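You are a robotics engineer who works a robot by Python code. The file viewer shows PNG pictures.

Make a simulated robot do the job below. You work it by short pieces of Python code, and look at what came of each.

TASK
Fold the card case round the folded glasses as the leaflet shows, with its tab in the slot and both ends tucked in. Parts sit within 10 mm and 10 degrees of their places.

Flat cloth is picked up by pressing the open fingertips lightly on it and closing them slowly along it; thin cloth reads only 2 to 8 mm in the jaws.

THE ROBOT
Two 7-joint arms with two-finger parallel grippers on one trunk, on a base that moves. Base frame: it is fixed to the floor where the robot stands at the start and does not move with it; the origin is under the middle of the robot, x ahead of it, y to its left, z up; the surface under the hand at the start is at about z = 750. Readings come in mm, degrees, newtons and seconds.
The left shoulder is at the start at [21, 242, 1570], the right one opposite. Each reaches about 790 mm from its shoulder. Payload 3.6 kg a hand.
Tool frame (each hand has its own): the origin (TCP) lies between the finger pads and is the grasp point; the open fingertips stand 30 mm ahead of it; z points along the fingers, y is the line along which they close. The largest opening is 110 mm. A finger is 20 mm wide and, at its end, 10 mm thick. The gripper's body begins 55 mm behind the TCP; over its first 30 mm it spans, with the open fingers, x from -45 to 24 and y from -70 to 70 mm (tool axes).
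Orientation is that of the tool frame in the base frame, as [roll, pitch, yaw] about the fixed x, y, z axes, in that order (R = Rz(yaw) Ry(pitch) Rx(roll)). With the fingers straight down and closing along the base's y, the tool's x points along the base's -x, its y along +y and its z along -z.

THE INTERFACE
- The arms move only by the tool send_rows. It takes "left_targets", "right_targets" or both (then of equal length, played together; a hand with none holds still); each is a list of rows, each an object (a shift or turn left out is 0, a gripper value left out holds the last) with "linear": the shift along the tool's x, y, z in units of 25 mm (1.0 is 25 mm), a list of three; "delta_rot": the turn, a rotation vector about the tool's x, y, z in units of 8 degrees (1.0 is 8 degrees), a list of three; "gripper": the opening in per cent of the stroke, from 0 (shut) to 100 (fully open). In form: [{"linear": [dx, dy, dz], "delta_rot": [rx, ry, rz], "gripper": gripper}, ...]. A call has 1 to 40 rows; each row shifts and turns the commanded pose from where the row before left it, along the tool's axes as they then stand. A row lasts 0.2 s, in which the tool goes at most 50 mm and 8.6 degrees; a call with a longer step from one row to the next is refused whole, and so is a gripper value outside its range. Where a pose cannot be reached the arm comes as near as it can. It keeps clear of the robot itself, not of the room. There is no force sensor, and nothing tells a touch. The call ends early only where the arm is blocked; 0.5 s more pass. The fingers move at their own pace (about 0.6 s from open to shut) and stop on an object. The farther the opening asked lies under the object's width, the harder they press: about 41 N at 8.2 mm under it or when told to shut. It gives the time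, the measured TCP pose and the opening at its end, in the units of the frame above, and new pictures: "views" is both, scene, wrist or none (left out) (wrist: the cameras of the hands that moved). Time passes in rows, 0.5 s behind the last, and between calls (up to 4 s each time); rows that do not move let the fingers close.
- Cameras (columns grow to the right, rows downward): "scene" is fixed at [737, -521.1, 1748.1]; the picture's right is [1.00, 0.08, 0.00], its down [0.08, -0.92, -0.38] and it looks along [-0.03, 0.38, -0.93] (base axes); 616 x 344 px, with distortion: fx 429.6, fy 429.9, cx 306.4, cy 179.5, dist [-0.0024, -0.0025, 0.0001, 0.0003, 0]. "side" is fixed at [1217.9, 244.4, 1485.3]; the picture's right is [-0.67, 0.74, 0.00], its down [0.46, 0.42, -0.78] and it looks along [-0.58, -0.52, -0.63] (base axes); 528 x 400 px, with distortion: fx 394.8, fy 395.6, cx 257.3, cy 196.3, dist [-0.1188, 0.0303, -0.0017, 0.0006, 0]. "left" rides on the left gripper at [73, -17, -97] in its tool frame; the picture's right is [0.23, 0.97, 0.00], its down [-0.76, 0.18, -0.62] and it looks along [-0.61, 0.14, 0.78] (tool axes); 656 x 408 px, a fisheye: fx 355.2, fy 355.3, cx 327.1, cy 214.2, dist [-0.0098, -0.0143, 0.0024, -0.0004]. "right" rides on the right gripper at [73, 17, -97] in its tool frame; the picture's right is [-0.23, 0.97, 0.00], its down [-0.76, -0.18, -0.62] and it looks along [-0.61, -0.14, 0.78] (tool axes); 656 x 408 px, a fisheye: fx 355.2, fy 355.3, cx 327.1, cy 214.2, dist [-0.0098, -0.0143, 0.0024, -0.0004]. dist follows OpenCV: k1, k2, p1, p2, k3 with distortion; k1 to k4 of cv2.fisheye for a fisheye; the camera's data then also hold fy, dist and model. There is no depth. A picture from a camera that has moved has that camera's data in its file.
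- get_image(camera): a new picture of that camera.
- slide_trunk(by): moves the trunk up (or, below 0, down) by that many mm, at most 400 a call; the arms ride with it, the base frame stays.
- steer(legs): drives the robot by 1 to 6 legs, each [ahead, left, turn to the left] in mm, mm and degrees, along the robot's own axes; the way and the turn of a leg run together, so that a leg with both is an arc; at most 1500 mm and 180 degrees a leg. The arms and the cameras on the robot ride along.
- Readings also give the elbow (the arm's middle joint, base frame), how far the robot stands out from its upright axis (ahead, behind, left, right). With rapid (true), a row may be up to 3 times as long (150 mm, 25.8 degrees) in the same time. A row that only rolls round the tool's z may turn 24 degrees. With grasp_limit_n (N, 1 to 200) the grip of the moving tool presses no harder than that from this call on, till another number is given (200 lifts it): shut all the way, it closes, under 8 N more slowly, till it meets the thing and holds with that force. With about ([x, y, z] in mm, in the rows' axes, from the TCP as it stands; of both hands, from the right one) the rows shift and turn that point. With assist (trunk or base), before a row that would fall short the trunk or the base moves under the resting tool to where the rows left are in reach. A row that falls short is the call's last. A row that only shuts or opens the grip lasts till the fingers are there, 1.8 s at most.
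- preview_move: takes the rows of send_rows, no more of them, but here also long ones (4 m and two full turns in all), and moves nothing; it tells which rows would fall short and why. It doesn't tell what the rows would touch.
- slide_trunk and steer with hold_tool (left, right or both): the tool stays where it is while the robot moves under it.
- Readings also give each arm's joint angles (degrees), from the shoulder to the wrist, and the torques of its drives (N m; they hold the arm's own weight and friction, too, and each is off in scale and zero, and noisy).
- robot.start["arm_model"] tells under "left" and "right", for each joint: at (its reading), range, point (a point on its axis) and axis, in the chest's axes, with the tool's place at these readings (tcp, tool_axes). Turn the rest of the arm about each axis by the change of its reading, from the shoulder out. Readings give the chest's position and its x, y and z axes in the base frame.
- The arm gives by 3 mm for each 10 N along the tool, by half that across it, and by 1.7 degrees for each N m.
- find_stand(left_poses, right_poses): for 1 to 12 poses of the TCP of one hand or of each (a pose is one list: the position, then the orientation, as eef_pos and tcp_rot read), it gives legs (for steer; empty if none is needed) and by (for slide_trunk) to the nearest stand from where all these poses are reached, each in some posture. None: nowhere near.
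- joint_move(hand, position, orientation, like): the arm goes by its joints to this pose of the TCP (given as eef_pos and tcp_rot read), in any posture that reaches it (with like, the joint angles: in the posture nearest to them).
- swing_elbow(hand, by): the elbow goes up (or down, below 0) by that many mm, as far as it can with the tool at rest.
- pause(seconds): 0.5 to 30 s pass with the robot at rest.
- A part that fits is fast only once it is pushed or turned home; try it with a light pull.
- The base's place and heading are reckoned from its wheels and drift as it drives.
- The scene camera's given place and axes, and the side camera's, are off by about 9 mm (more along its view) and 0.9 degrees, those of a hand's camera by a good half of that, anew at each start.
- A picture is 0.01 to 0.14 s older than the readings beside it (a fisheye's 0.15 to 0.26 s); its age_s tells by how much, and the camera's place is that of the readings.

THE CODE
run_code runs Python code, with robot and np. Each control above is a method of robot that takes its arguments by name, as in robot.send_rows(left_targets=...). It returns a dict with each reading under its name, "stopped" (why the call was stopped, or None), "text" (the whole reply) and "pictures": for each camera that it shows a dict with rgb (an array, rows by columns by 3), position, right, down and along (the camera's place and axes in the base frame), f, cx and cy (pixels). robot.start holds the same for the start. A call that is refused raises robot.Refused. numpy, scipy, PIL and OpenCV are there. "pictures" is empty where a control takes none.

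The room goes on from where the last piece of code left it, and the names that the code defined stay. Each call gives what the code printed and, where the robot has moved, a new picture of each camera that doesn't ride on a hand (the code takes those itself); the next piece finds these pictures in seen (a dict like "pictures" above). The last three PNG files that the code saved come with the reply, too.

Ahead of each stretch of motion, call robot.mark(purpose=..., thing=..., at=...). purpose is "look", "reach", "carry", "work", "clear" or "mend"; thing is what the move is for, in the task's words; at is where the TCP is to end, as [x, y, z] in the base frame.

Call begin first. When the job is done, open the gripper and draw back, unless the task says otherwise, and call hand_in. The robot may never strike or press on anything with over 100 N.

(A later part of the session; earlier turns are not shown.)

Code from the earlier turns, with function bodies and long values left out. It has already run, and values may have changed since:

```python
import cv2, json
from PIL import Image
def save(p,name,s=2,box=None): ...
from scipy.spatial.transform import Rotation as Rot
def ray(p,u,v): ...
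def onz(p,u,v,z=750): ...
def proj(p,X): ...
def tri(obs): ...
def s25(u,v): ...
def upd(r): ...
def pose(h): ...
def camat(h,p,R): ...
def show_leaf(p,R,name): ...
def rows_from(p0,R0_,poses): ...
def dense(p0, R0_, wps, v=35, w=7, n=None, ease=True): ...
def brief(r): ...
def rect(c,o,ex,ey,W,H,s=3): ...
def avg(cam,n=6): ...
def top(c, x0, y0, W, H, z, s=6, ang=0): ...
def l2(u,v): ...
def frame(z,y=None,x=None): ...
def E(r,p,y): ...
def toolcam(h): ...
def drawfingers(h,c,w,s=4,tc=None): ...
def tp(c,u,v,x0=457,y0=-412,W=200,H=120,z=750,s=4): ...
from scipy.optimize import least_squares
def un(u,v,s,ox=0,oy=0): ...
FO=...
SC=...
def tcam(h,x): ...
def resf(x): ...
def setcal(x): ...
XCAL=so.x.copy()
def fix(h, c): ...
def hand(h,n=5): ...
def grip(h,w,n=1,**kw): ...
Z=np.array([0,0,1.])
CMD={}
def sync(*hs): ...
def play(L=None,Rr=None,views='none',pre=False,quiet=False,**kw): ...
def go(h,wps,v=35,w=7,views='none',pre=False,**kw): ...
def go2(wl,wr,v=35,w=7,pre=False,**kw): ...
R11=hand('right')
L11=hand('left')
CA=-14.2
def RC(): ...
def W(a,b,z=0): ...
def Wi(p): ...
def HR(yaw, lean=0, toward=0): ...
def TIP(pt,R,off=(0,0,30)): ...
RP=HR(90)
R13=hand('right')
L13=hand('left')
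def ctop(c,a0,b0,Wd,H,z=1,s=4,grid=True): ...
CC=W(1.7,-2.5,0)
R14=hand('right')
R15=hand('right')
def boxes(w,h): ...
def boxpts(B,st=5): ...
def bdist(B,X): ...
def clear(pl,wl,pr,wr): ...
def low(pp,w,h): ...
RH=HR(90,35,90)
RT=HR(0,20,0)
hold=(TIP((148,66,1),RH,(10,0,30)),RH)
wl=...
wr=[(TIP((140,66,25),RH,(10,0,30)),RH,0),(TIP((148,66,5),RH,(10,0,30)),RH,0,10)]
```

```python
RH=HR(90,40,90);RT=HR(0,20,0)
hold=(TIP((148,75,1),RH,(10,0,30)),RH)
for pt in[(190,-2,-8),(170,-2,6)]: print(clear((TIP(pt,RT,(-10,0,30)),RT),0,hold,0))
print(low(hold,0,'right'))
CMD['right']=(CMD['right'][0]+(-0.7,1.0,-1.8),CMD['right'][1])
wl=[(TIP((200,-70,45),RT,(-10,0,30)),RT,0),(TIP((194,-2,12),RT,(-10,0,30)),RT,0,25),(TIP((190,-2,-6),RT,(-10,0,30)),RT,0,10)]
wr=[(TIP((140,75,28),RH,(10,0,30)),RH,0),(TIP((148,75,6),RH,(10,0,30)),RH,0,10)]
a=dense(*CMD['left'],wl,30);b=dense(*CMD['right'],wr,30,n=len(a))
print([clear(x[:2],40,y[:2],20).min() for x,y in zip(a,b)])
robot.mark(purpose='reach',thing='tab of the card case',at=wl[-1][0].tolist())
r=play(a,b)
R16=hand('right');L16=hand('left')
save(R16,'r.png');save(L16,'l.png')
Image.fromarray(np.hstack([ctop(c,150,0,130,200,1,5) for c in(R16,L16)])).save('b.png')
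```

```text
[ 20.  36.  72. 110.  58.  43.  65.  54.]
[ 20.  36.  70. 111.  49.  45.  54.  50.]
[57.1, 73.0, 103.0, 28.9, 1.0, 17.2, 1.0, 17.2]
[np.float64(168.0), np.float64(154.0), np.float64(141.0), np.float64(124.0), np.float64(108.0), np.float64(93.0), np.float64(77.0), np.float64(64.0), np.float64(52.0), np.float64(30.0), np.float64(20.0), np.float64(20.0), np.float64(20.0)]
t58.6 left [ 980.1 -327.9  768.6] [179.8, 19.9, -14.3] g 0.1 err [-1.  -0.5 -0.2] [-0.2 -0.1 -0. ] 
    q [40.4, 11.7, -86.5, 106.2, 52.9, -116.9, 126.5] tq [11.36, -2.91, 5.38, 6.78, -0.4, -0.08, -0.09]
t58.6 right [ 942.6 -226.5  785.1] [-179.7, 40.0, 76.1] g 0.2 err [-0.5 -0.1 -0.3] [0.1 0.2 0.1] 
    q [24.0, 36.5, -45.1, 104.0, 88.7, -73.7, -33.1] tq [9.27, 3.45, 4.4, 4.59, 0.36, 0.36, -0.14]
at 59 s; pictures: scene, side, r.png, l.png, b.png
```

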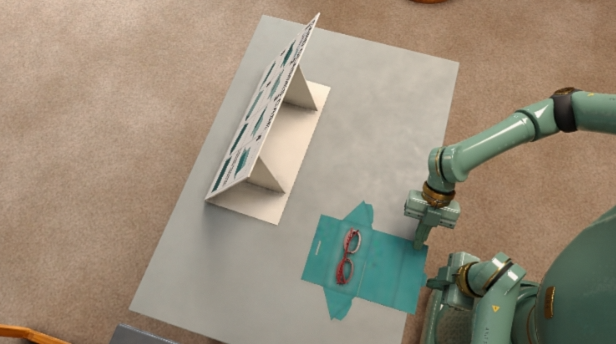

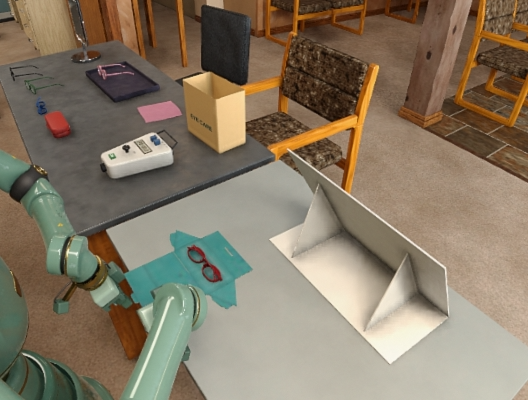

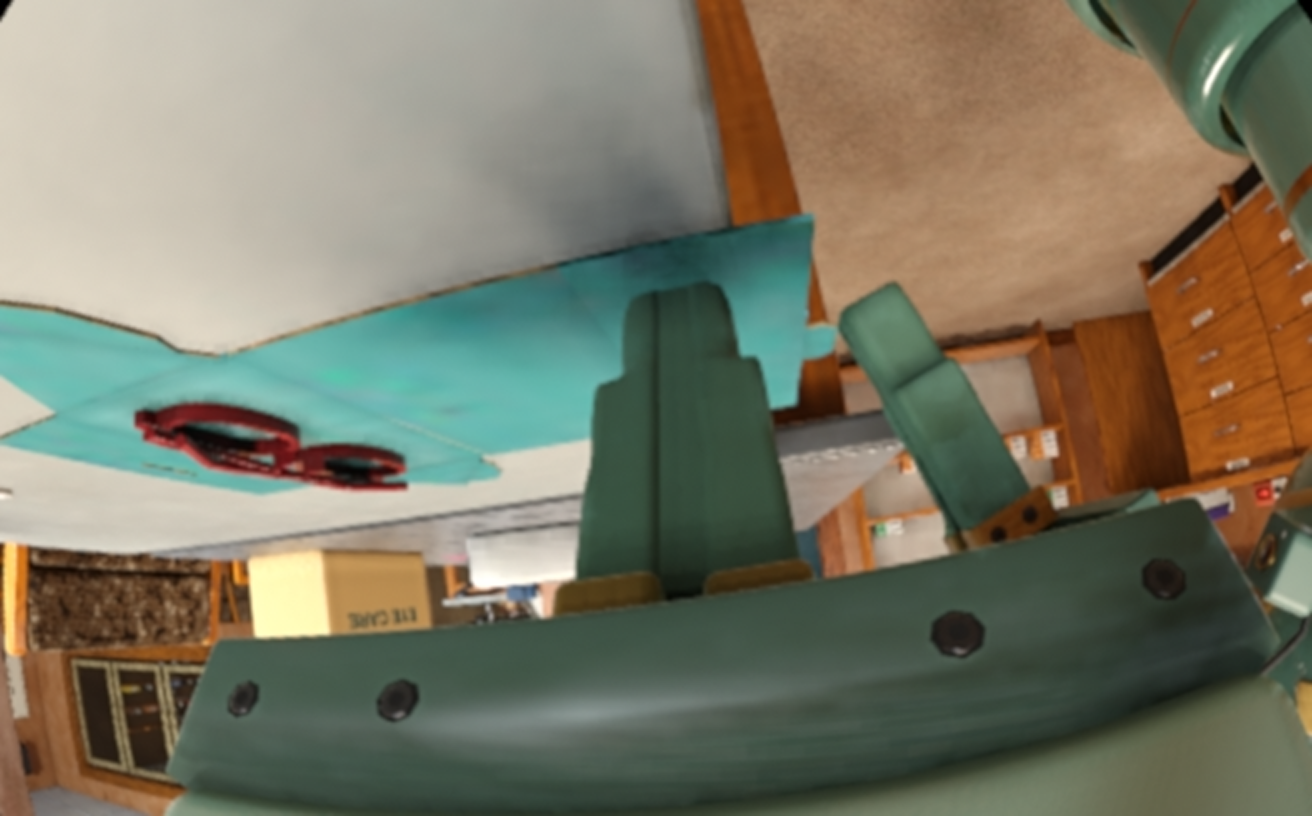

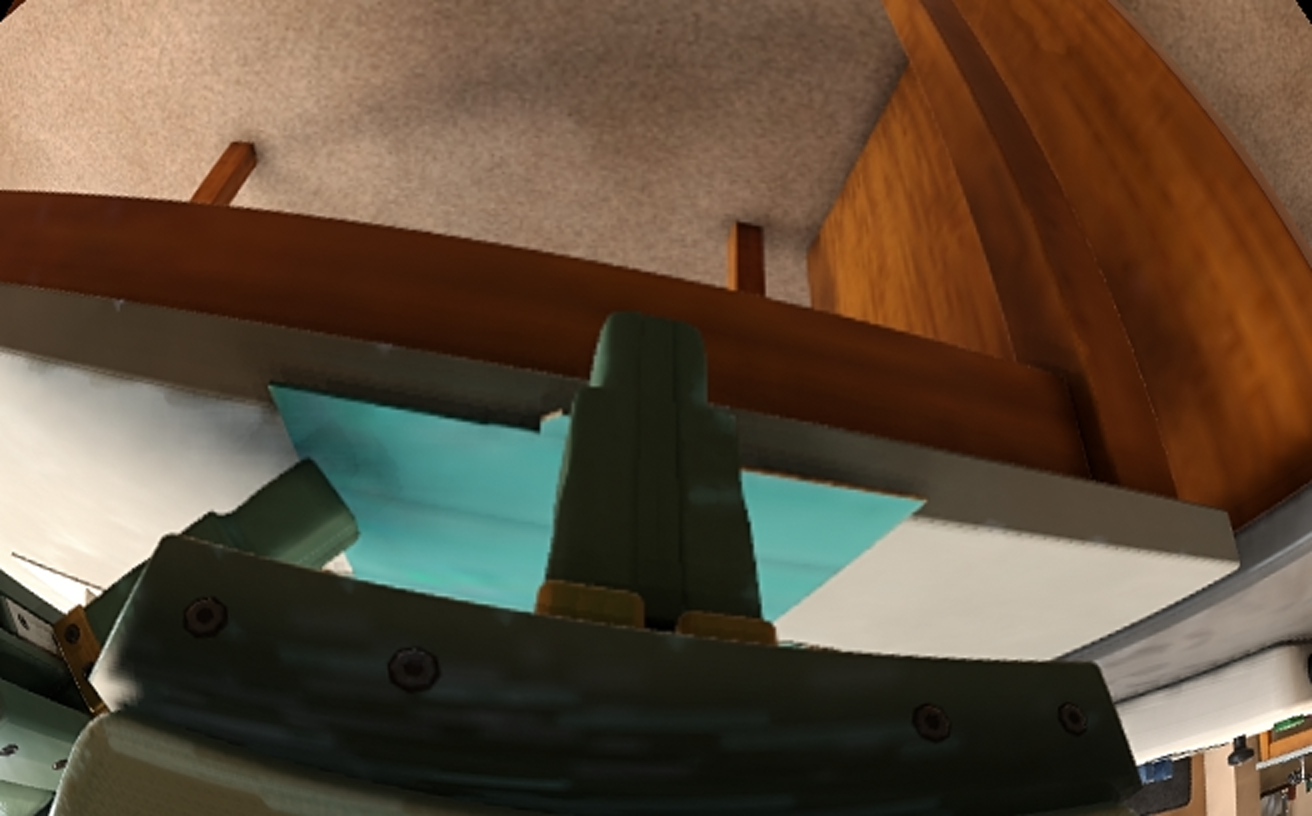

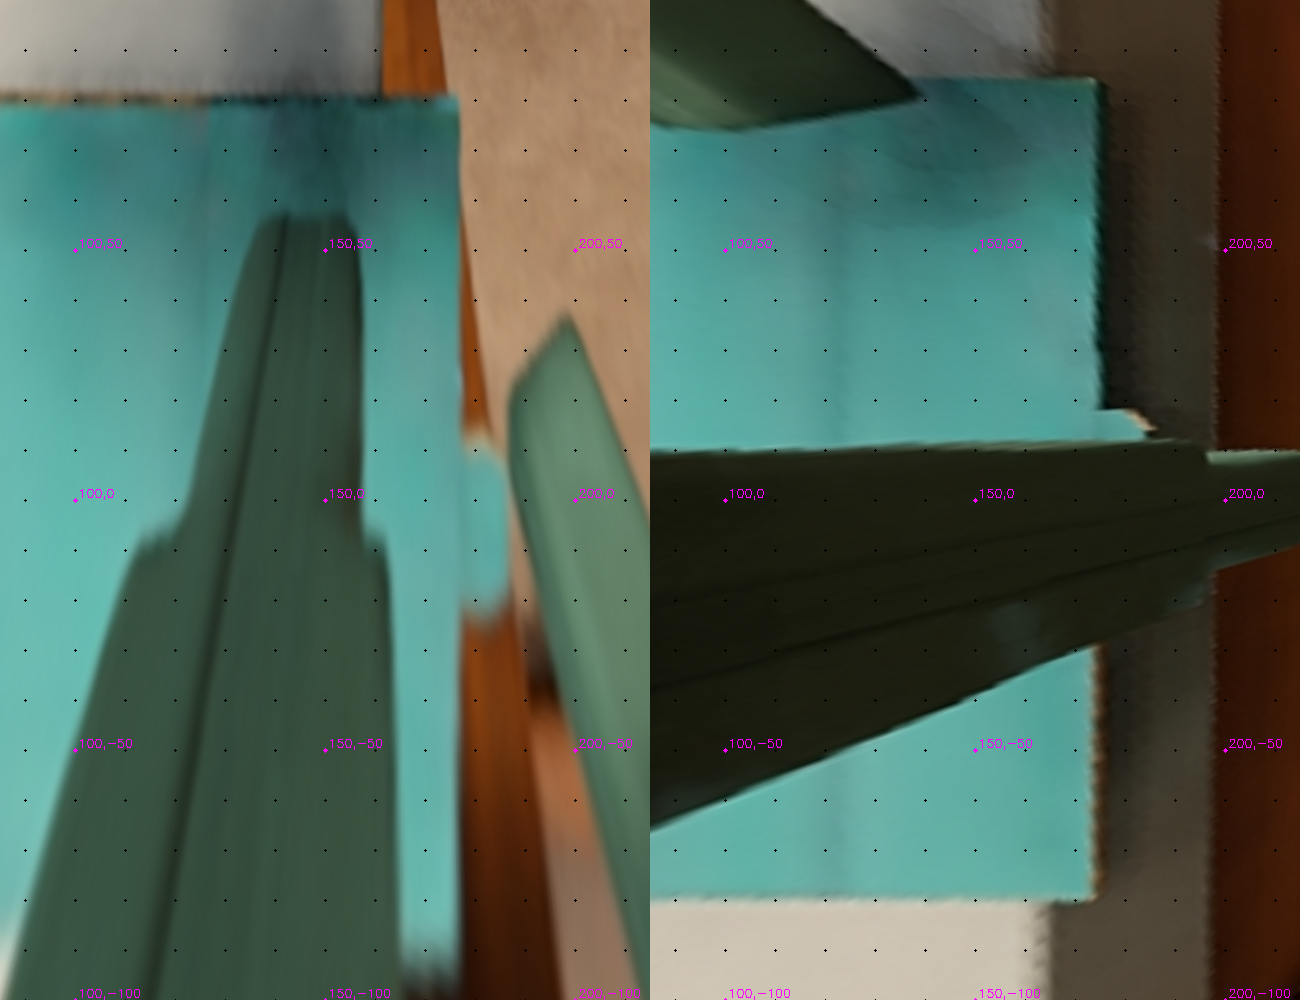

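```python
DIM=dict(fe=-90.,fh=-40.5,bh=40.5,lh=123.,le=172.7,hl=81.5,ap=147.)
def cpt(k,D_=None):
    d=D_ or DIM;s=1 if k[-1]=='+' else -1
    return {'lid':(d['le'],s*d['hl']),'fr':(d['fe'],s*d['hl']),'ap':(0,s*d['ap'])}[k[:-1]]
def patches(items,name,half=12,s=10,cols=6):
    ims=[]
    for c,uv,lab in items:
        M=np.array([[1/s,0,uv[0]-half],[0,1/s,uv[1]-half]]);n=2*half*s
        im=cv2.warpAffine(c['rgb'],M,(n,n),flags=cv2.INTER_CUBIC|cv2.WARP_INVERSE_MAP)
        m=half*s
        for d in(-1,1):
            cv2.line(im,(m+d*4,m),(m+d*14,m),(255,0,255),1);cv2.line(im,(m,m+d*4),(m,m+d*14),(255,0,255),1)
        cv2.putText(im,lab,(3,14),0,.5,(255,255,0),1);ims.append(im)
    while len(ims)%cols: ims.append(np.zeros_like(ims[0]))
    Image.fromarray(np.vstack([np.hstack(ims[i:i+cols]) for i in range(0,len(ims),cols)])).save(name)
IM=dict(L11=L11,R11=R11,R13=R13,L13=L13,R16=R16,L16=L16)
OB=[['L11','lid+',un(116,154,7,70,0)],['L11','lid-',un(970,22,7,70,0)],['L11','ap+',un(93,1053,7,70,0)],['L11','ap-',un(1468,1161,7,70,0)],['L11','fr+',un(450,1440,7,70,0)],['L11','fr-',un(1152,1537,7,70,0)],
['L11','T',un(701,57,2)],['R11','lid+',un(1046,41,2)],['R11','lid-',un(1277,185,2)],['R11','ap-',un(1194,461,2)],['R13','fr+',un(271,208,2)],['R13','lid+',un(1301,59,2)],
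['L13','lid-',un(187,62,2)],['L13','ap-',un(393,451,2)],['L13','fr-',un(303,549,2)],['L13','T',un(716,124,2)],['R16','lid+',un(812,215,2)],['R16','lid-',un(799,404,2)],['L16','lid+',un(271,383,2)],['L16','lid-',un(927,501,2)],['L16','T',un(1237,562,2)]]
patches([(IM[a],uv,a+' '+k) for a,k,uv in OB],'a.png')
```

```text
at 59 s; pictures: a.png
```

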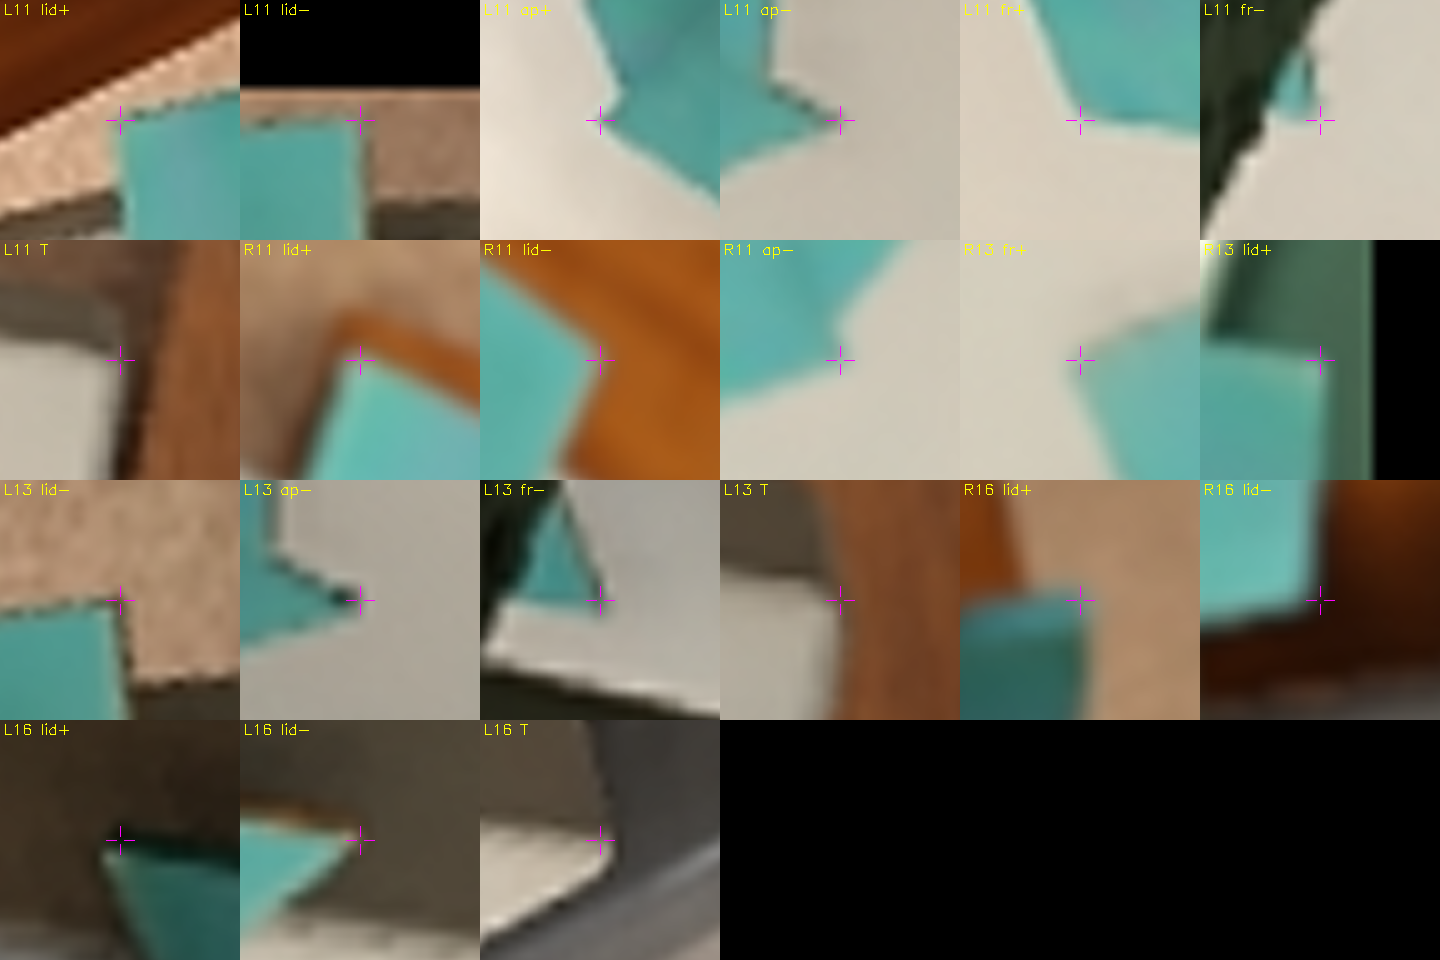

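```python
adj=[(0,.2),(-.2,-.2),(0,0),(-.3,.2),(-.4,.1),(-.3,0),(0,-.8),(-1,-1.2),(.2,-.2),(.5,.5),(-.8,-.2),(.7,-.5),(-.5,0),(-.8,.8),(.5,1.4),(.2,-1.5),(1,1),(-.5,.8),(-1.8,.5),(.2,-.3),(2,.5)]
OB2=[(a,k,np.array(uv)+d) for (a,k,uv),d in zip(OB,adj)]
names=list(IM);grp={n:(0 if int(n[1:])<15 else 1) for n in names}
def camx(c,xm,xn):
    h=c['hand'];t=tcam(h,xm);p,R=c['tp'];p=p+xn[:3];R=Rot.from_rotvec(xn[3:],degrees=True)*R
    o=dict(c);o['position']=p+R.apply(t['position'])
    for k in('right','down','along'):o[k]=R.apply(t[k])
    return o
def res2(x):
    out=[];sx,sz,y1,y2=x[12:16];fw,fz=x[16:18]
    for i,h in enumerate(('left','right')):
        c=tcam(h,x[6*i:6*i+6])
        for X,uv in FO[h]: out+=list((proj(c,(X[0]/10*fw,X[1],fz))[0]-uv)/1.0)
        for y,uv in zip((-y2,-y1,y1,y2),SC[h]): out+=list((proj(c,(sx,y,sz))[0]-uv)/1.0)
        out+=list(x[6*i:6*i+3]/3.5)+list(x[6*i+3:6*i+6]/0.4)
    out+=[(fw-10)/.7,(fz-30)/.5]
    d=dict(DIM);d['fe'],d['le'],d['hl'],d['ap']=x[18:22];T=x[22:24];zt=x[24]
    out+=[(zt-750.3)/1.0]
    cp=[x[25:28],x[28:31]];nz=x[31:].reshape(-1,6)
    for a,k,uv in OB2:
        c=IM[a];cc=camx(c,x[0:6] if c['hand']=='left' else x[6:12],nz[names.index(a)]);q=cp[grp[a]]
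        if k=='T':X=(T[0],T[1],zt);sg=1.5
        else: X=np.r_[q[:2],zt+1]+Rot.from_euler('z',q[2],degrees=True).apply([*cpt(k,d),0]);sg=.6
        out+=list((proj(cc,X)[0]-uv)/sg)
    out+=list((nz/np.array([.6,.6,.6,.15,.15,.15])).ravel())+list((cp[0]-cp[1])/np.array([2,2,.5]))
    return np.array(out)
x0=np.r_[XCAL,10,30,-90,172.7,81.5,147,*W(160,-270)[:2],750,*CC[:2],CA,*CC[:2],CA,np.zeros(6*len(names))]
so=least_squares(res2,x0);x=so.x
print(np.round(XCAL,2).tolist());print(np.round(x[:18],2).tolist());print(np.round(x[18:31],2).tolist());print(x[31:].reshape(-1,6).round(2).tolist());print(so.fun[:125]);print(CC,CA)
```

```text
[4.59, 0.68, 3.84, -0.02, 0.03, 0.05, 0.43, -5.62, 4.84, 0.27, -0.7, -0.1, 22.87, -62.05, 25.03, 45.59]
[3.86, 0.72, 2.64, 0.0, 0.38, 0.04, -0.45, -5.71, 3.57, 0.24, -0.2, -0.14, 22.37, -62.95, 24.98, 45.51, 9.34, 29.56]
[-90.02, 173.3, 81.73, 147.15, 869.67, -563.57, 750.87, 778.87, -272.81, -14.28, 781.03, -272.86, -14.34]
[[-0.52, -0.5, -0.1, -0.09, 0.06, 0.07], [-0.21, -1.07, 0.08, -0.08, -0.04, 0.07], [0.15, 0.87, 0.27, 0.05, -0.04, -0.0], [0.76, 0.84, 0.54, 0.22, -0.08, -0.11], [-0.48, 0.56, -0.93, 0.03, 0.05, -0.07], [0.3, -0.71, -0.06, -0.09, 0.02, 0.08]]
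[ 0.1  0.2  0.2 -0.4 -0.3 -0.3 -0.1 -0.3  0.3 -0.5  0.   0.5 -0.   0.1 -0.5  0.1  1.1  0.2  0.8  0.   1.   0.1  0.6  0.4 -0.1 -0.3 -0.9  0.2 -0.2 -0.6  1.7
 -0.1  0.   0.4 -0.9 -0.6 -0.4  2.7 -0.3  0.3 -0.1  0.   0.  -0.2  0.3 -0.2 -0.1 -1.6  1.   0.6 -0.5 -0.4 -0.9 -0.9  0.6 -0.8 -0.1  1.3  0.4 -0.1  0.8 -0.1
  0.4  0.  -0.6  0.5 -0.5 -0.   0.4  1.7  1.6 -0.9 -0.8  0.5 -1.  -0.4 -0.4  0.4 -0.2 -1.  -0.6 -0.   0.1 -0.5  0.3 -0.4 -0.2 -0.2 -0.6 -0.6  0.1  0.1  0.
  0.4 -0.4  1.   1.2 -0.9 -0.8 -0.2 -0.6  0.4  0.5 -0.4 -1.8  0.1 -0.5 -0.3  0.5  0.3  1.5  0.5  0.3 -0.3 -0.   1.3  1.4  0.9  1.5 -0.5 -0.8 -0.8  0.9 -1.6
  0.2]
[ 778.3 -274.   750. ] -14.2
at 59 s; pictures: none, as the robot has not moved
```

```python
XCAL=x[:16].copy();setcal(XCAL);CC=np.array([781.0,-272.9,750.]);CA=-14.33
DIM.update(le=173.3,hl=81.7,ap=147.15);TZ=0.7
RH=HR(90,40,90);RT=HR(0,20,0)
def vrect(c,b,a0,z0,Wd,H,s=10,flip=False):
    # a-z plane at given b; right=+a, up=+z
    im=rect(c,W(a0-Wd/2,b,z0+H/2),RC().apply([1,0,0]),-Z,Wd,H,s).copy();st=5 if Wd<=70 else 10
    for a in np.arange(np.ceil((a0-Wd/2)/st)*st,a0+Wd/2,st):
        for z in np.arange(np.ceil((z0-H/2)/st)*st,z0+H/2,st):
            q=(int(round((a-a0+Wd/2)*s)),int(round((z0+H/2-z)*s)));big=a%(4*st)==0 and z%(4*st)==0
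            cv2.circle(im,q,2 if big else 1,(255,0,255) if big else (0,0,0),-1)
            if big: cv2.putText(im,'%d,%d'%(a,z),(q[0]+3,q[1]-3),0,.4,(255,0,255),1)
    return im
robot.mark(purpose='work',thing='tab of the card case',at=TIP((173,-1,7),RT,(-10,0,30)).tolist())
def LT(a,z,v=3): return (TIP((a,-1,z),RT,(-10,0,30)),RT,None,v)
r=go2([LT(182,-6)],[(TIP((146,74,-0.3),RH,(10,0,30)),RH,None,3)])
r=go('left',[LT(180,-6),LT(178.5,-2),LT(176.3,3),LT(175.3,7)])
R17=hand('right');L17=hand('left')
Image.fromarray(np.hstack([vrect(R17,b,180,8,50,50,14) for b in(9,15)])).save('b.png')
save(L17,'l.png');print(Wi(pose('left')[0]+pose('left')[1].apply((-10,0,30))))
```

```text
t59.8 left [ 975.4 -323.7  767.2] [179.8, 19.9, -14.3] g 0.1 err [-0.7  0.1 -1.6] [-0.2 -0.1  0.1] 
    q [40.8, 11.3, -86.2, 105.0, 52.8, -115.9, 125.6] tq [11.97, -3.26, 5.08, 6.12, -0.53, -0.1, -0.08]
t59.8 right [ 942.2 -225.9  780.4] [-179.7, 40.2, 75.9] g 0.2 err [-1.4  0.2  1.3] [-0.1  0.3  0. ] 
    q [23.7, 36.2, -45.1, 103.1, 88.6, -73.1, -34.2] tq [8.69, 4.42, 4.29, 3.9, -0.05, 0.13, -0.15]
t61.4 left [ 968.7 -321.8  779.7] [179.8, 19.9, -14.3] g 0.1 err [-0.9  0.3 -2.1] [-0.2 -0.1  0.1] 
    q [41.3, 11.1, -84.5, 106.2, 55.1, -118.5, 125.8] tq [12.16, -3.03, 5.48, 6.32, -0.43, -0.22, -0.03]
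[174.3  -1.    4.9]
at 61 s; pictures: scene, side, b.png, l.png
```

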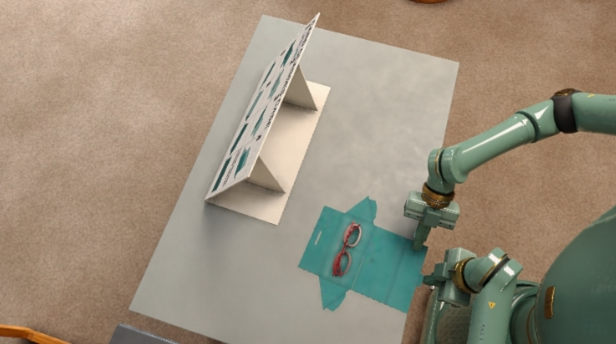

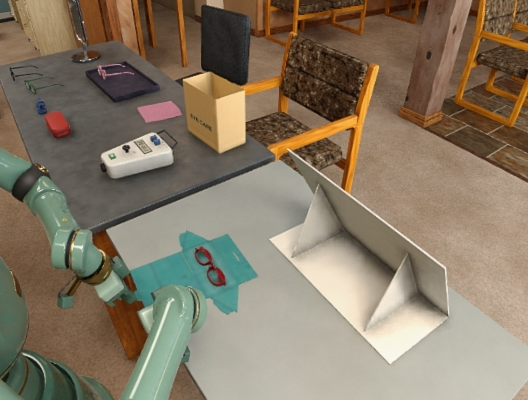

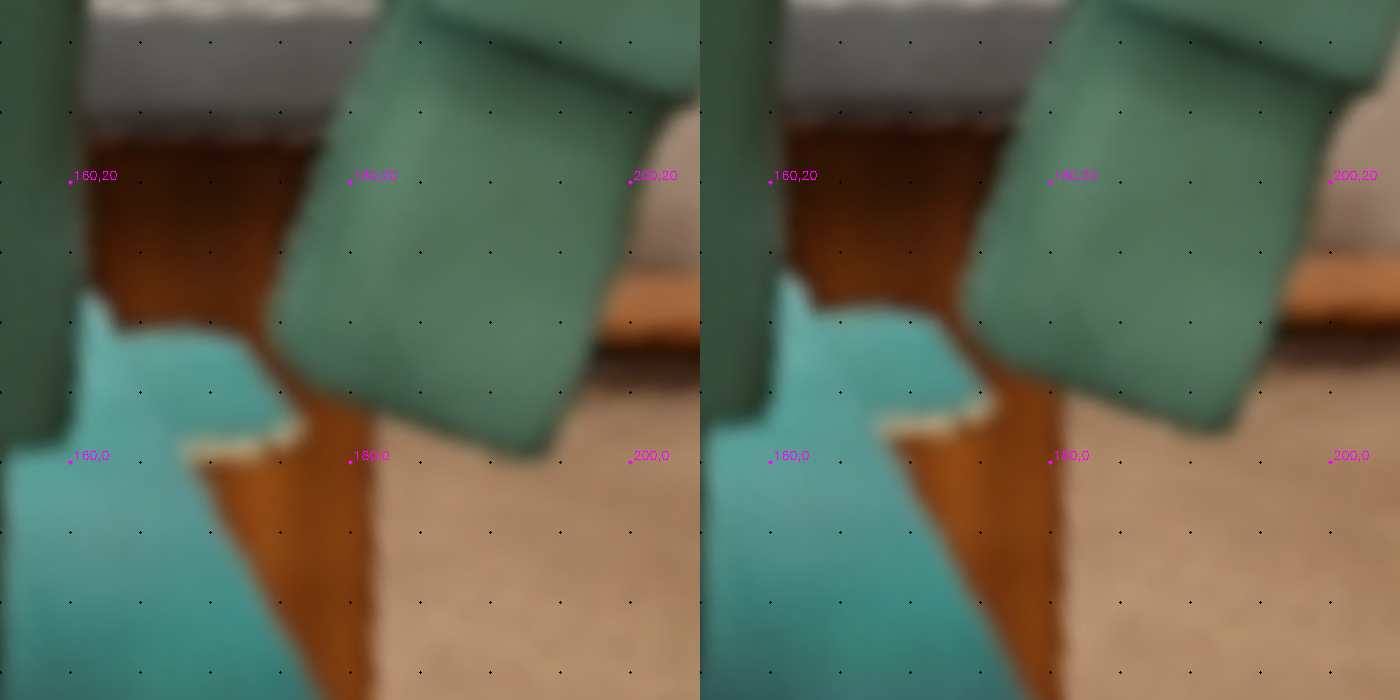

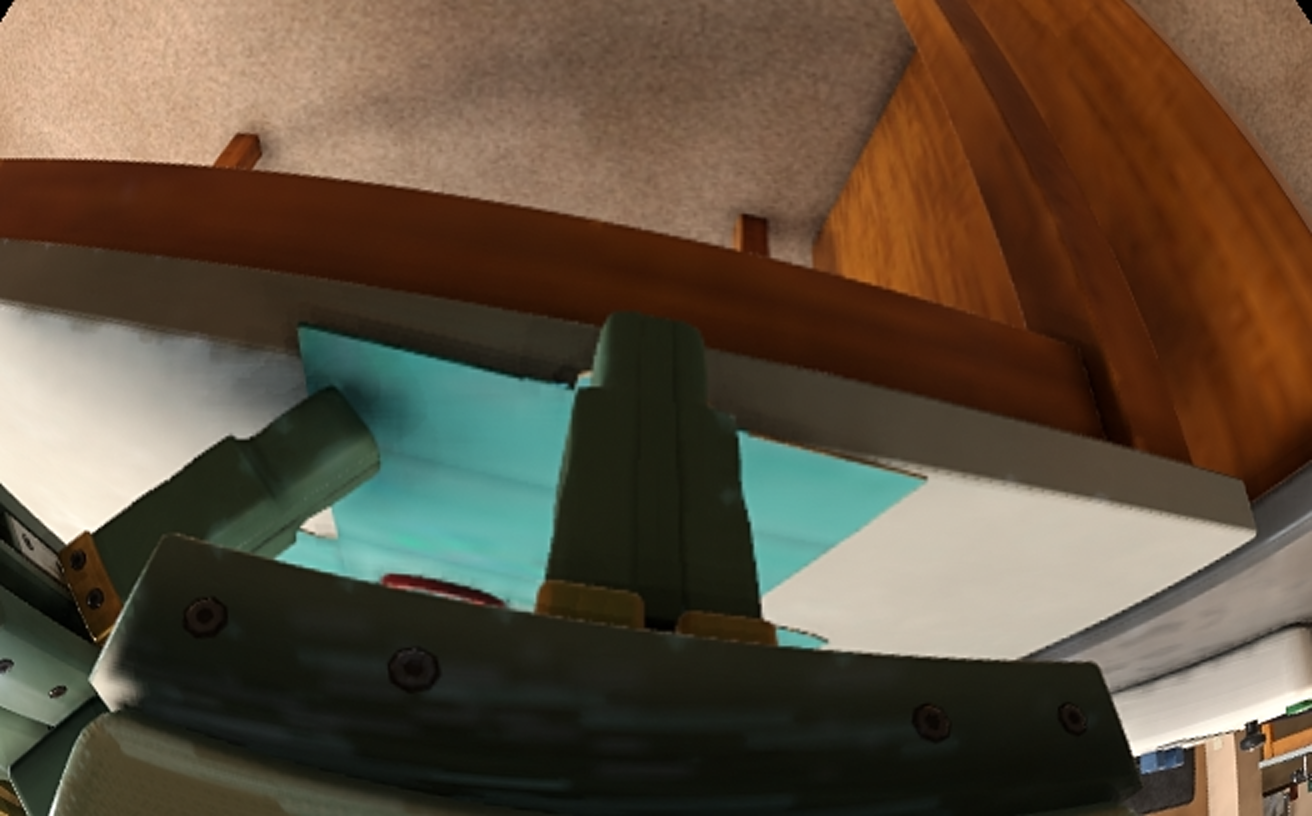

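```python
from scipy.ndimage import map_coordinates
TH=1.1
def feat(c):
    im=c['rgb'].astype(float);R_,G_,B_=im[...,0],im[...,1],im[...,2]
    return (B_-R_)/(B_+R_+20),(G_-R_)/(G_+R_+20)
def flat_edges():
    d=DIM;e=[]
    for s in(1,-1):
        e+=[((d['fe'],s*d['hl']),(-38,s*d['hl']),(0,s)),((42,s*d['hl']),(d['le'],s*d['hl']),(0,s)),((d['le'],s*18),(d['le'],s*d['hl']),(1,0)),((-36.5,s*83.5),(0,s*d['ap']),(-.866,.5*s))]
    e.append(((d['fe'],-d['hl']),(d['fe'],d['hl']),(-1,0)))
    return e
def fit_flat(cams,q0,edges=None,its=(12,6,3,2),show=None):
    edges=edges or flat_edges();q=np.array(q0,float)
    pts=[];nrm=[]
    for a,b,n in edges:
        L=np.linalg.norm(np.subtract(a,b))
        for t in np.arange(3,L-3,3):pts.append(np.array(a)+np.subtract(b,a)*t/L);nrm.append(n)
    pts=np.array(pts);nrm=np.array(nrm,float)
    def w3(q,p): return np.r_[q[:2],750+TZ+TH]+Rot.from_euler('z',q[2],degrees=True).apply(np.c_[p,np.zeros(len(p))])
    for rg in its:
        T=[];found=[]
        for c in cams:
            f,g=feat(c);ts=np.arange(-rg-1.5,rg+1.51,.25)
            for p,n in zip(pts,nrm):
                X=w3(q,p+ts[:,None]*n);uv=proj(c,X)
                if (uv<2).any() or (uv[:,0]>f.shape[1]-3).any() or (uv[:,1]>f.shape[0]-3).any() or (X[0]-c['position'])@c['along']<0:continue
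                v=map_coordinates(f,uv[:,::-1].T,order=1);vg=map_coordinates(g,uv[:,::-1].T,order=1)
                hi,lo=v[:4].mean(),v[-4:].mean()
                if hi<.17 or lo>.06 or vg[-4:].mean()>.07 or lo<-.45:continue
                m=(hi+max(lo,-.08))/2;i=np.nonzero(v<m)[0][0]
                if i==0:continue
                t=ts[i-1]+.25*(v[i-1]-m)/(v[i-1]-v[i]);sc=np.linalg.norm(uv[-1]-uv[0])/(ts[-1]-ts[0])
                T.append((p,n,w3(q,(p+t*n)[None])[0],min(sc,2)));found.append((c,proj(c,T[-1][2])[0]))
        def rs(q):
            Rz=Rot.from_euler('z',q[2],degrees=True).inv()
            Y=Rz.apply(np.array([t[2] for t in T])-np.r_[q[:2],0])[:,:2]
            return np.r_[((Y-np.array([t[0] for t in T]))*np.array([t[1] for t in T])).sum(1)*np.array([t[3] for t in T]),(q-q0)*.02]
        so=least_squares(rs,q,loss='soft_l1',f_scale=1.);q=so.x
    print('fit',q.round(2).tolist(),'n',len(T),'rms px',np.sqrt(np.mean(so.fun**2)).round(2))
    return q
def setq(q):
    global CC,CA
    CC=np.array([q[0],q[1],750.]);CA=q[2]
def getq(): return np.array([CC[0],CC[1],CA])
a=onz(L17,*un(299,324,2),751.8);b=onz(L17,*un(928,478,2),751.8);print(Wi(a),Wi(b))
ang=np.degrees(np.arctan2(*(a-b)[1::-1]))-90;c0=(a+b)/2-Rot.from_euler('z',ang,degrees=True).apply([173.3,0,0]);q0=np.r_[c0[:2],ang];print(q0)
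for cs in([L17],[R17],[L17,R17]): q=fit_flat(cs,q0,its=(5,3,2))
setq(q)
Image.fromarray(np.hstack([ctop(c,50,0,300,320,1.8,2.6) for c in(R17,L17)])).save('b.png')
for h in('left','right'): print(h,Wi(pose(h)[0]+pose(h)[1].apply((-10 if h=='left' else 10,0,30))))
print('table edge',Wi(onz(L17,*un(930,479,2),750.7)),Wi(onz(L17,*un(1250,530,2),750.7)),Wi(onz(L17,*un(290,356,2),750.7)))
```

```text
[173.2  78.6   1.8] [156.8 -83.    1.8]
[ 777.6 -256.2  -20.1]
fit [778.27, -253.65, -21.06] n 84 rms px 0.85
fit [778.51, -260.18, -19.02] n 43 rms px 0.87
fit [778.13, -254.26, -20.91] n 113 rms px 1.31
left [182.7   2.5   4.9]
right [144.1  73.    1. ]
table edge [172.8 -83.2   0.7] [ 196.1 -242.5    0.7] [156.5  85.9   0.7]
at 61 s; pictures: b.png
```

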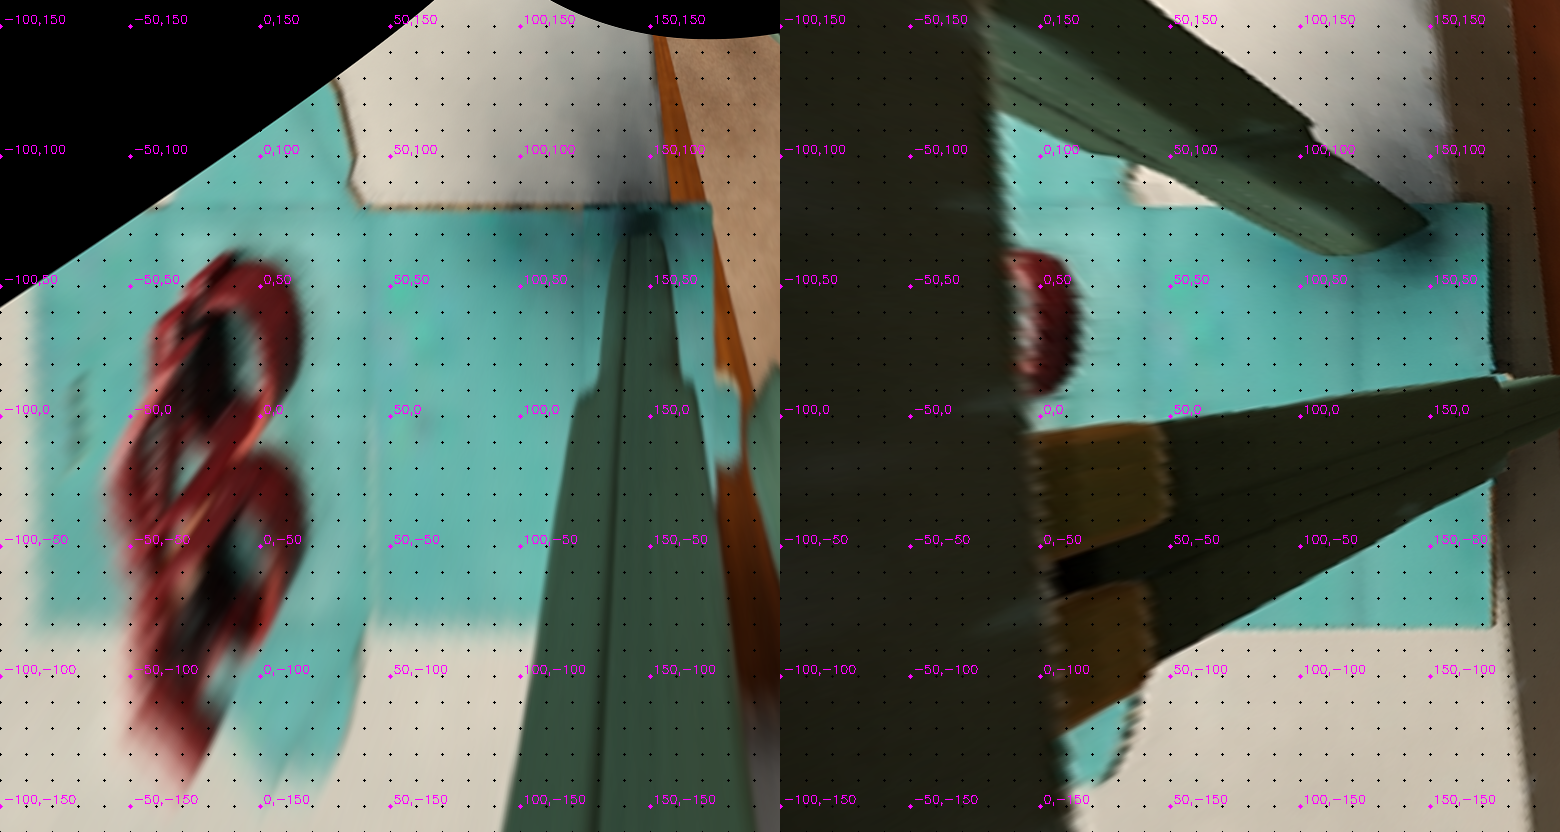

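```python
CMD['left']=(CMD['left'][0]+(-0.8,0.2,-1.6),CMD['left'][1])
RH=HR(90,35,90);RT=HR(0,22,0)
def LT(a,z,v=3): return (TIP((a,-4,z),RT,(-10,0,30)),RT,None,v)
hp=lambda z:TIP((95,69,z),RH,(10,0,30))
for w_ in(LT(188,-9),LT(168,7)):print(clear(w_[:2],0,(hp(1),RH),80))
robot.mark(purpose='mend',thing='card case (hold the lid)',at=hp(1).tolist())
wr=[(CMD['right'][0]+(0,0,10),CMD['right'][1],None,8),(TIP((110,70,14),RH,(10,0,30)),RH,80,14),(hp(8),RH,80,10),(hp(-1.8),RH,80,4)]
wl=[LT(190,5,4),LT(188,-9,4),LT(182,-9,3)]
r=go2(wl,wr)
R18=hand('right');L18=hand('left')
save(R18,'r.png');save(L18,'l.png',5,(150,110,450,290))
q=fit_flat([L18,R18],getq(),its=(4,2))
```

```text
[ 29.  41.  90. 111.  63.  45. 142. 135.]
[  8.  24.  71. 107.  51.  40. 122. 119.]
t64.0 left [ 966.5 -329.8  764.7] [179.9, 22.1, -21.2] g 0.1 err [ 0.6  0.5 -0.4] [-0.1  0.1 -0.3] 
    q [43.3, 14.4, -89.1, 106.8, 49.3, -109.3, 118.2] tq [11.41, -3.11, 5.79, 6.39, -0.42, -0.21, -0.02]
t64.0 right [ 894.6 -214.1  781. ] [-179.9, 35.3, 68.9] g 79.6 err [-0.1  1.2  2.5] [-0.3  0.2 -0.3] 
    q [30.3, 32.1, -46.5, 96.9, 84.1, -75.7, -25.0] tq [8.54, 2.68, 2.95, 2.64, -0.18, 0.13, -0.14]
fit [779.11, -254.35, -21.08] n 179 rms px 1.14
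at 64 s; pictures: scene, side, r.png, l.png
```

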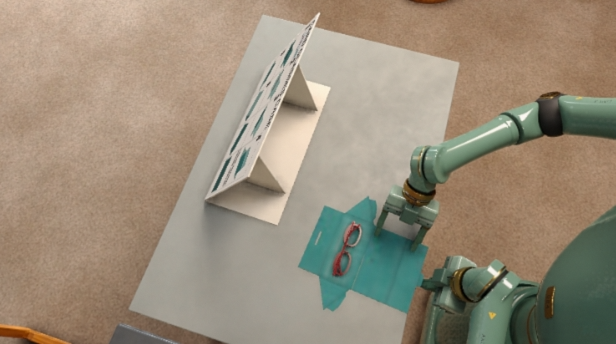

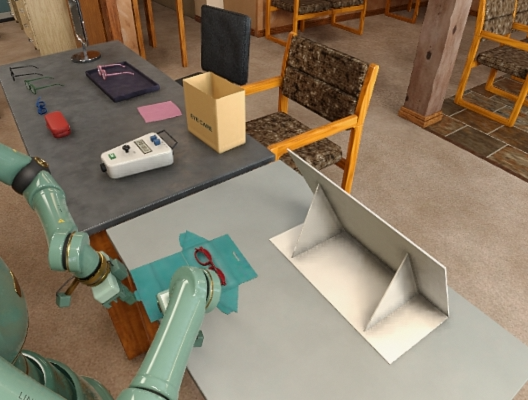

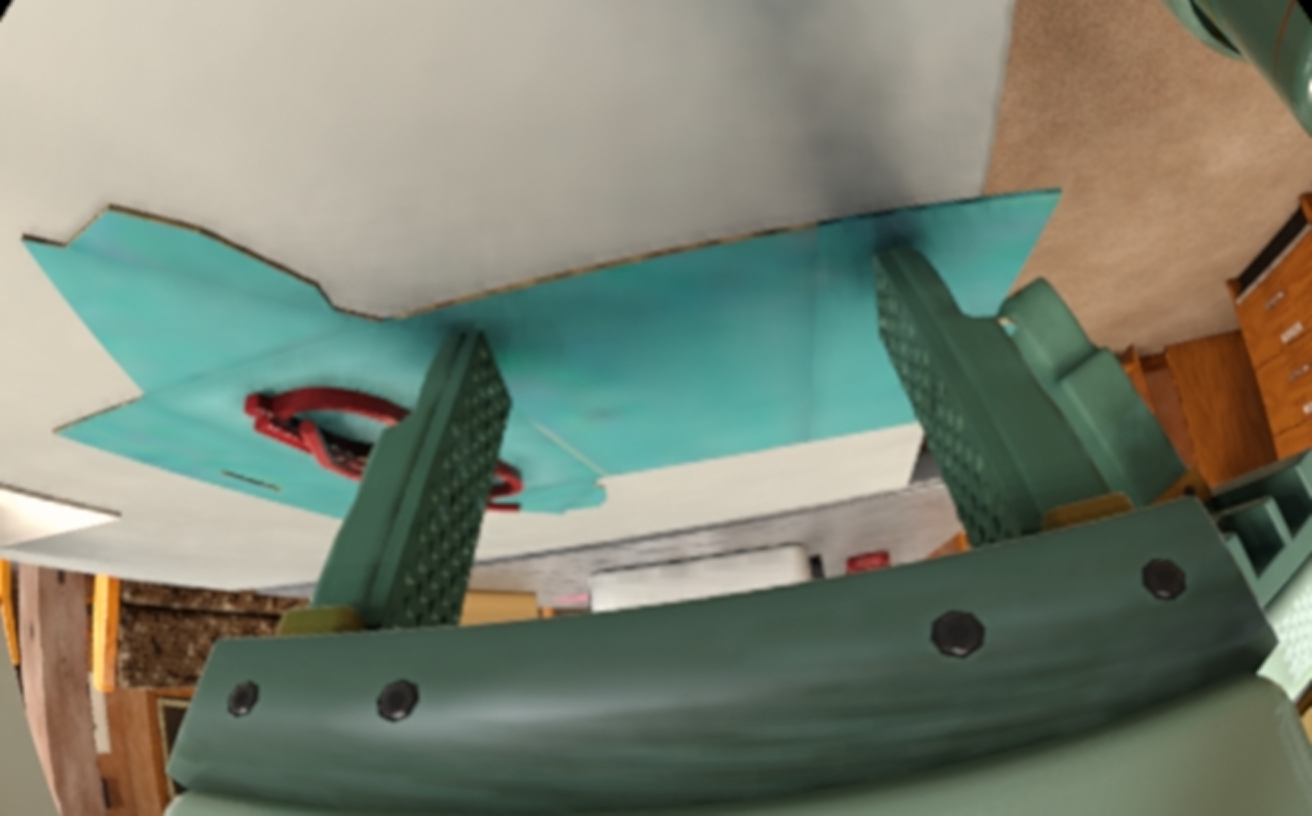

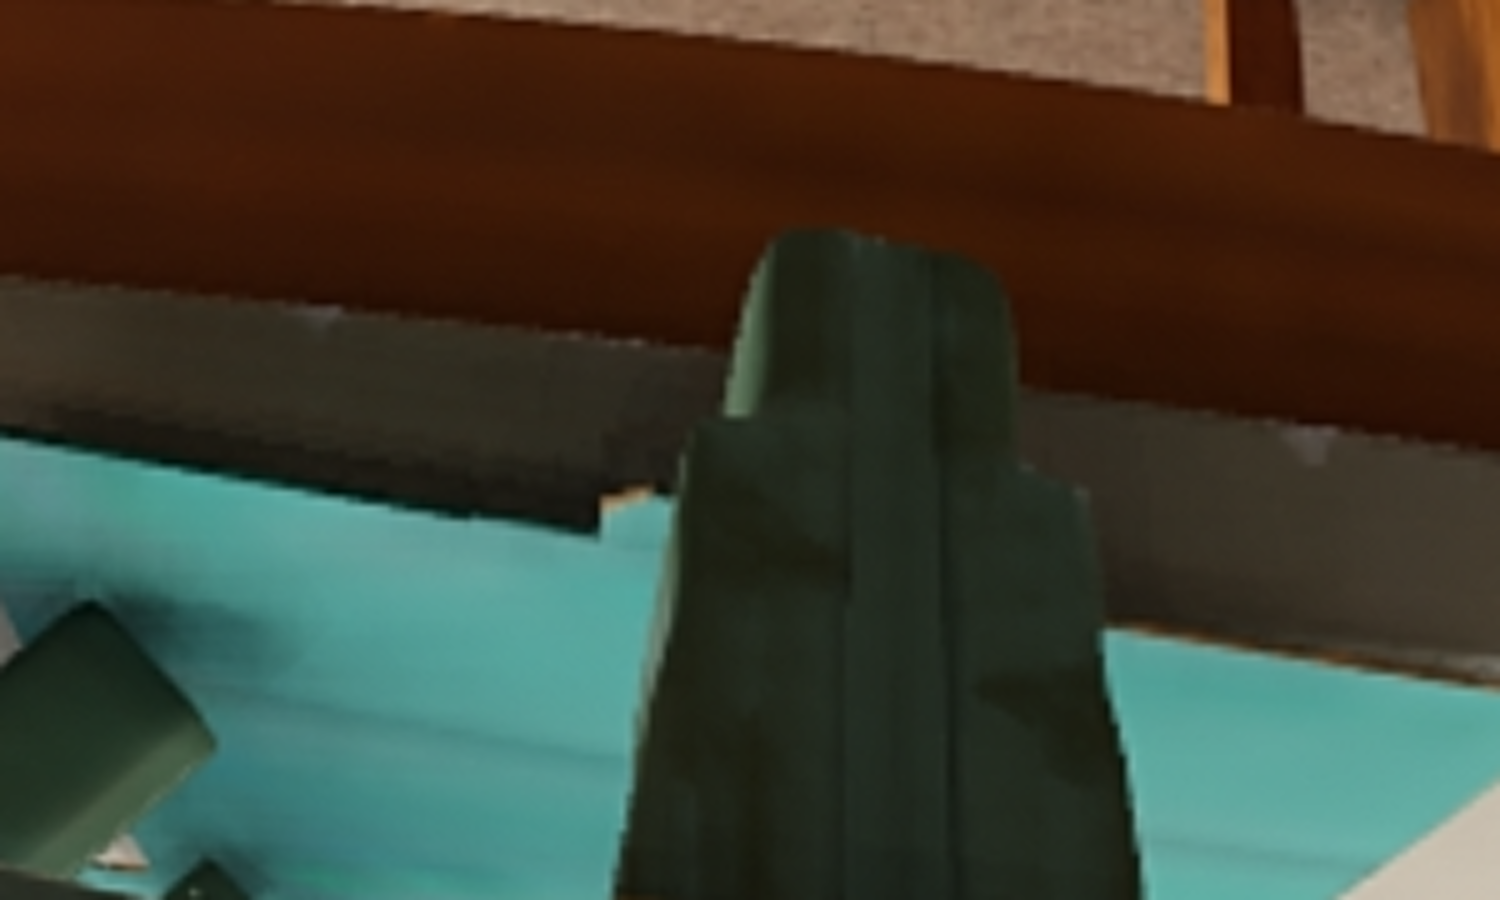

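```python
robot.mark(purpose='work',thing='tab of the card case',at=LT(174,6.5)[0].tolist())
r=go2([LT(179,-8,3),LT(178.6,-3,2.5),LT(177.6,2,2.5),LT(176,6.3,2.5),LT(173.8,6.8,2)],[(hp(-3.3),RH,None,3)])
R19=hand('right');L19=hand('left')
save(R19,'r.png',8,(430,110,600,220));save(L19,'l.png',8,(230,130,400,240))
q=fit_flat([L19,R19],getq(),its=(4,2))
def tipof(h,off): return Wi(pose(h)[0]+pose(h)[1].apply(off))
print(tipof('left',(-10,0,30)))
```

```text
t66.1 left [ 961.1 -328.1  781.1] [179.9, 21.9, -21.1] g 0.1 err [ 2.9 -0.8  0.2] [-0.1 -0.1 -0.2] 
    q [44.0, 14.5, -87.1, 108.4, 52.2, -112.2, 118.3] tq [13.59, -2.25, 6.84, 6.4, -0.87, -0.43, -0.02]
t66.1 right [ 893.5 -217.4  781.2] [-179.9, 35.7, 68.9] g 79.3 err [-1.2 -2.1  4.2] [-0.6  0.3 -0.3] 
    q [30.2, 32.1, -46.4, 96.7, 84.1, -75.3, -25.3] tq [6.95, 3.59, 2.32, 1.69, -0.32, -0.52, -0.29]
fit [776.04, -256.59, -20.33] n 195 rms px 1.27
[176.8  -3.7   7. ]
at 66 s; pictures: scene, side, r.png, l.png
```

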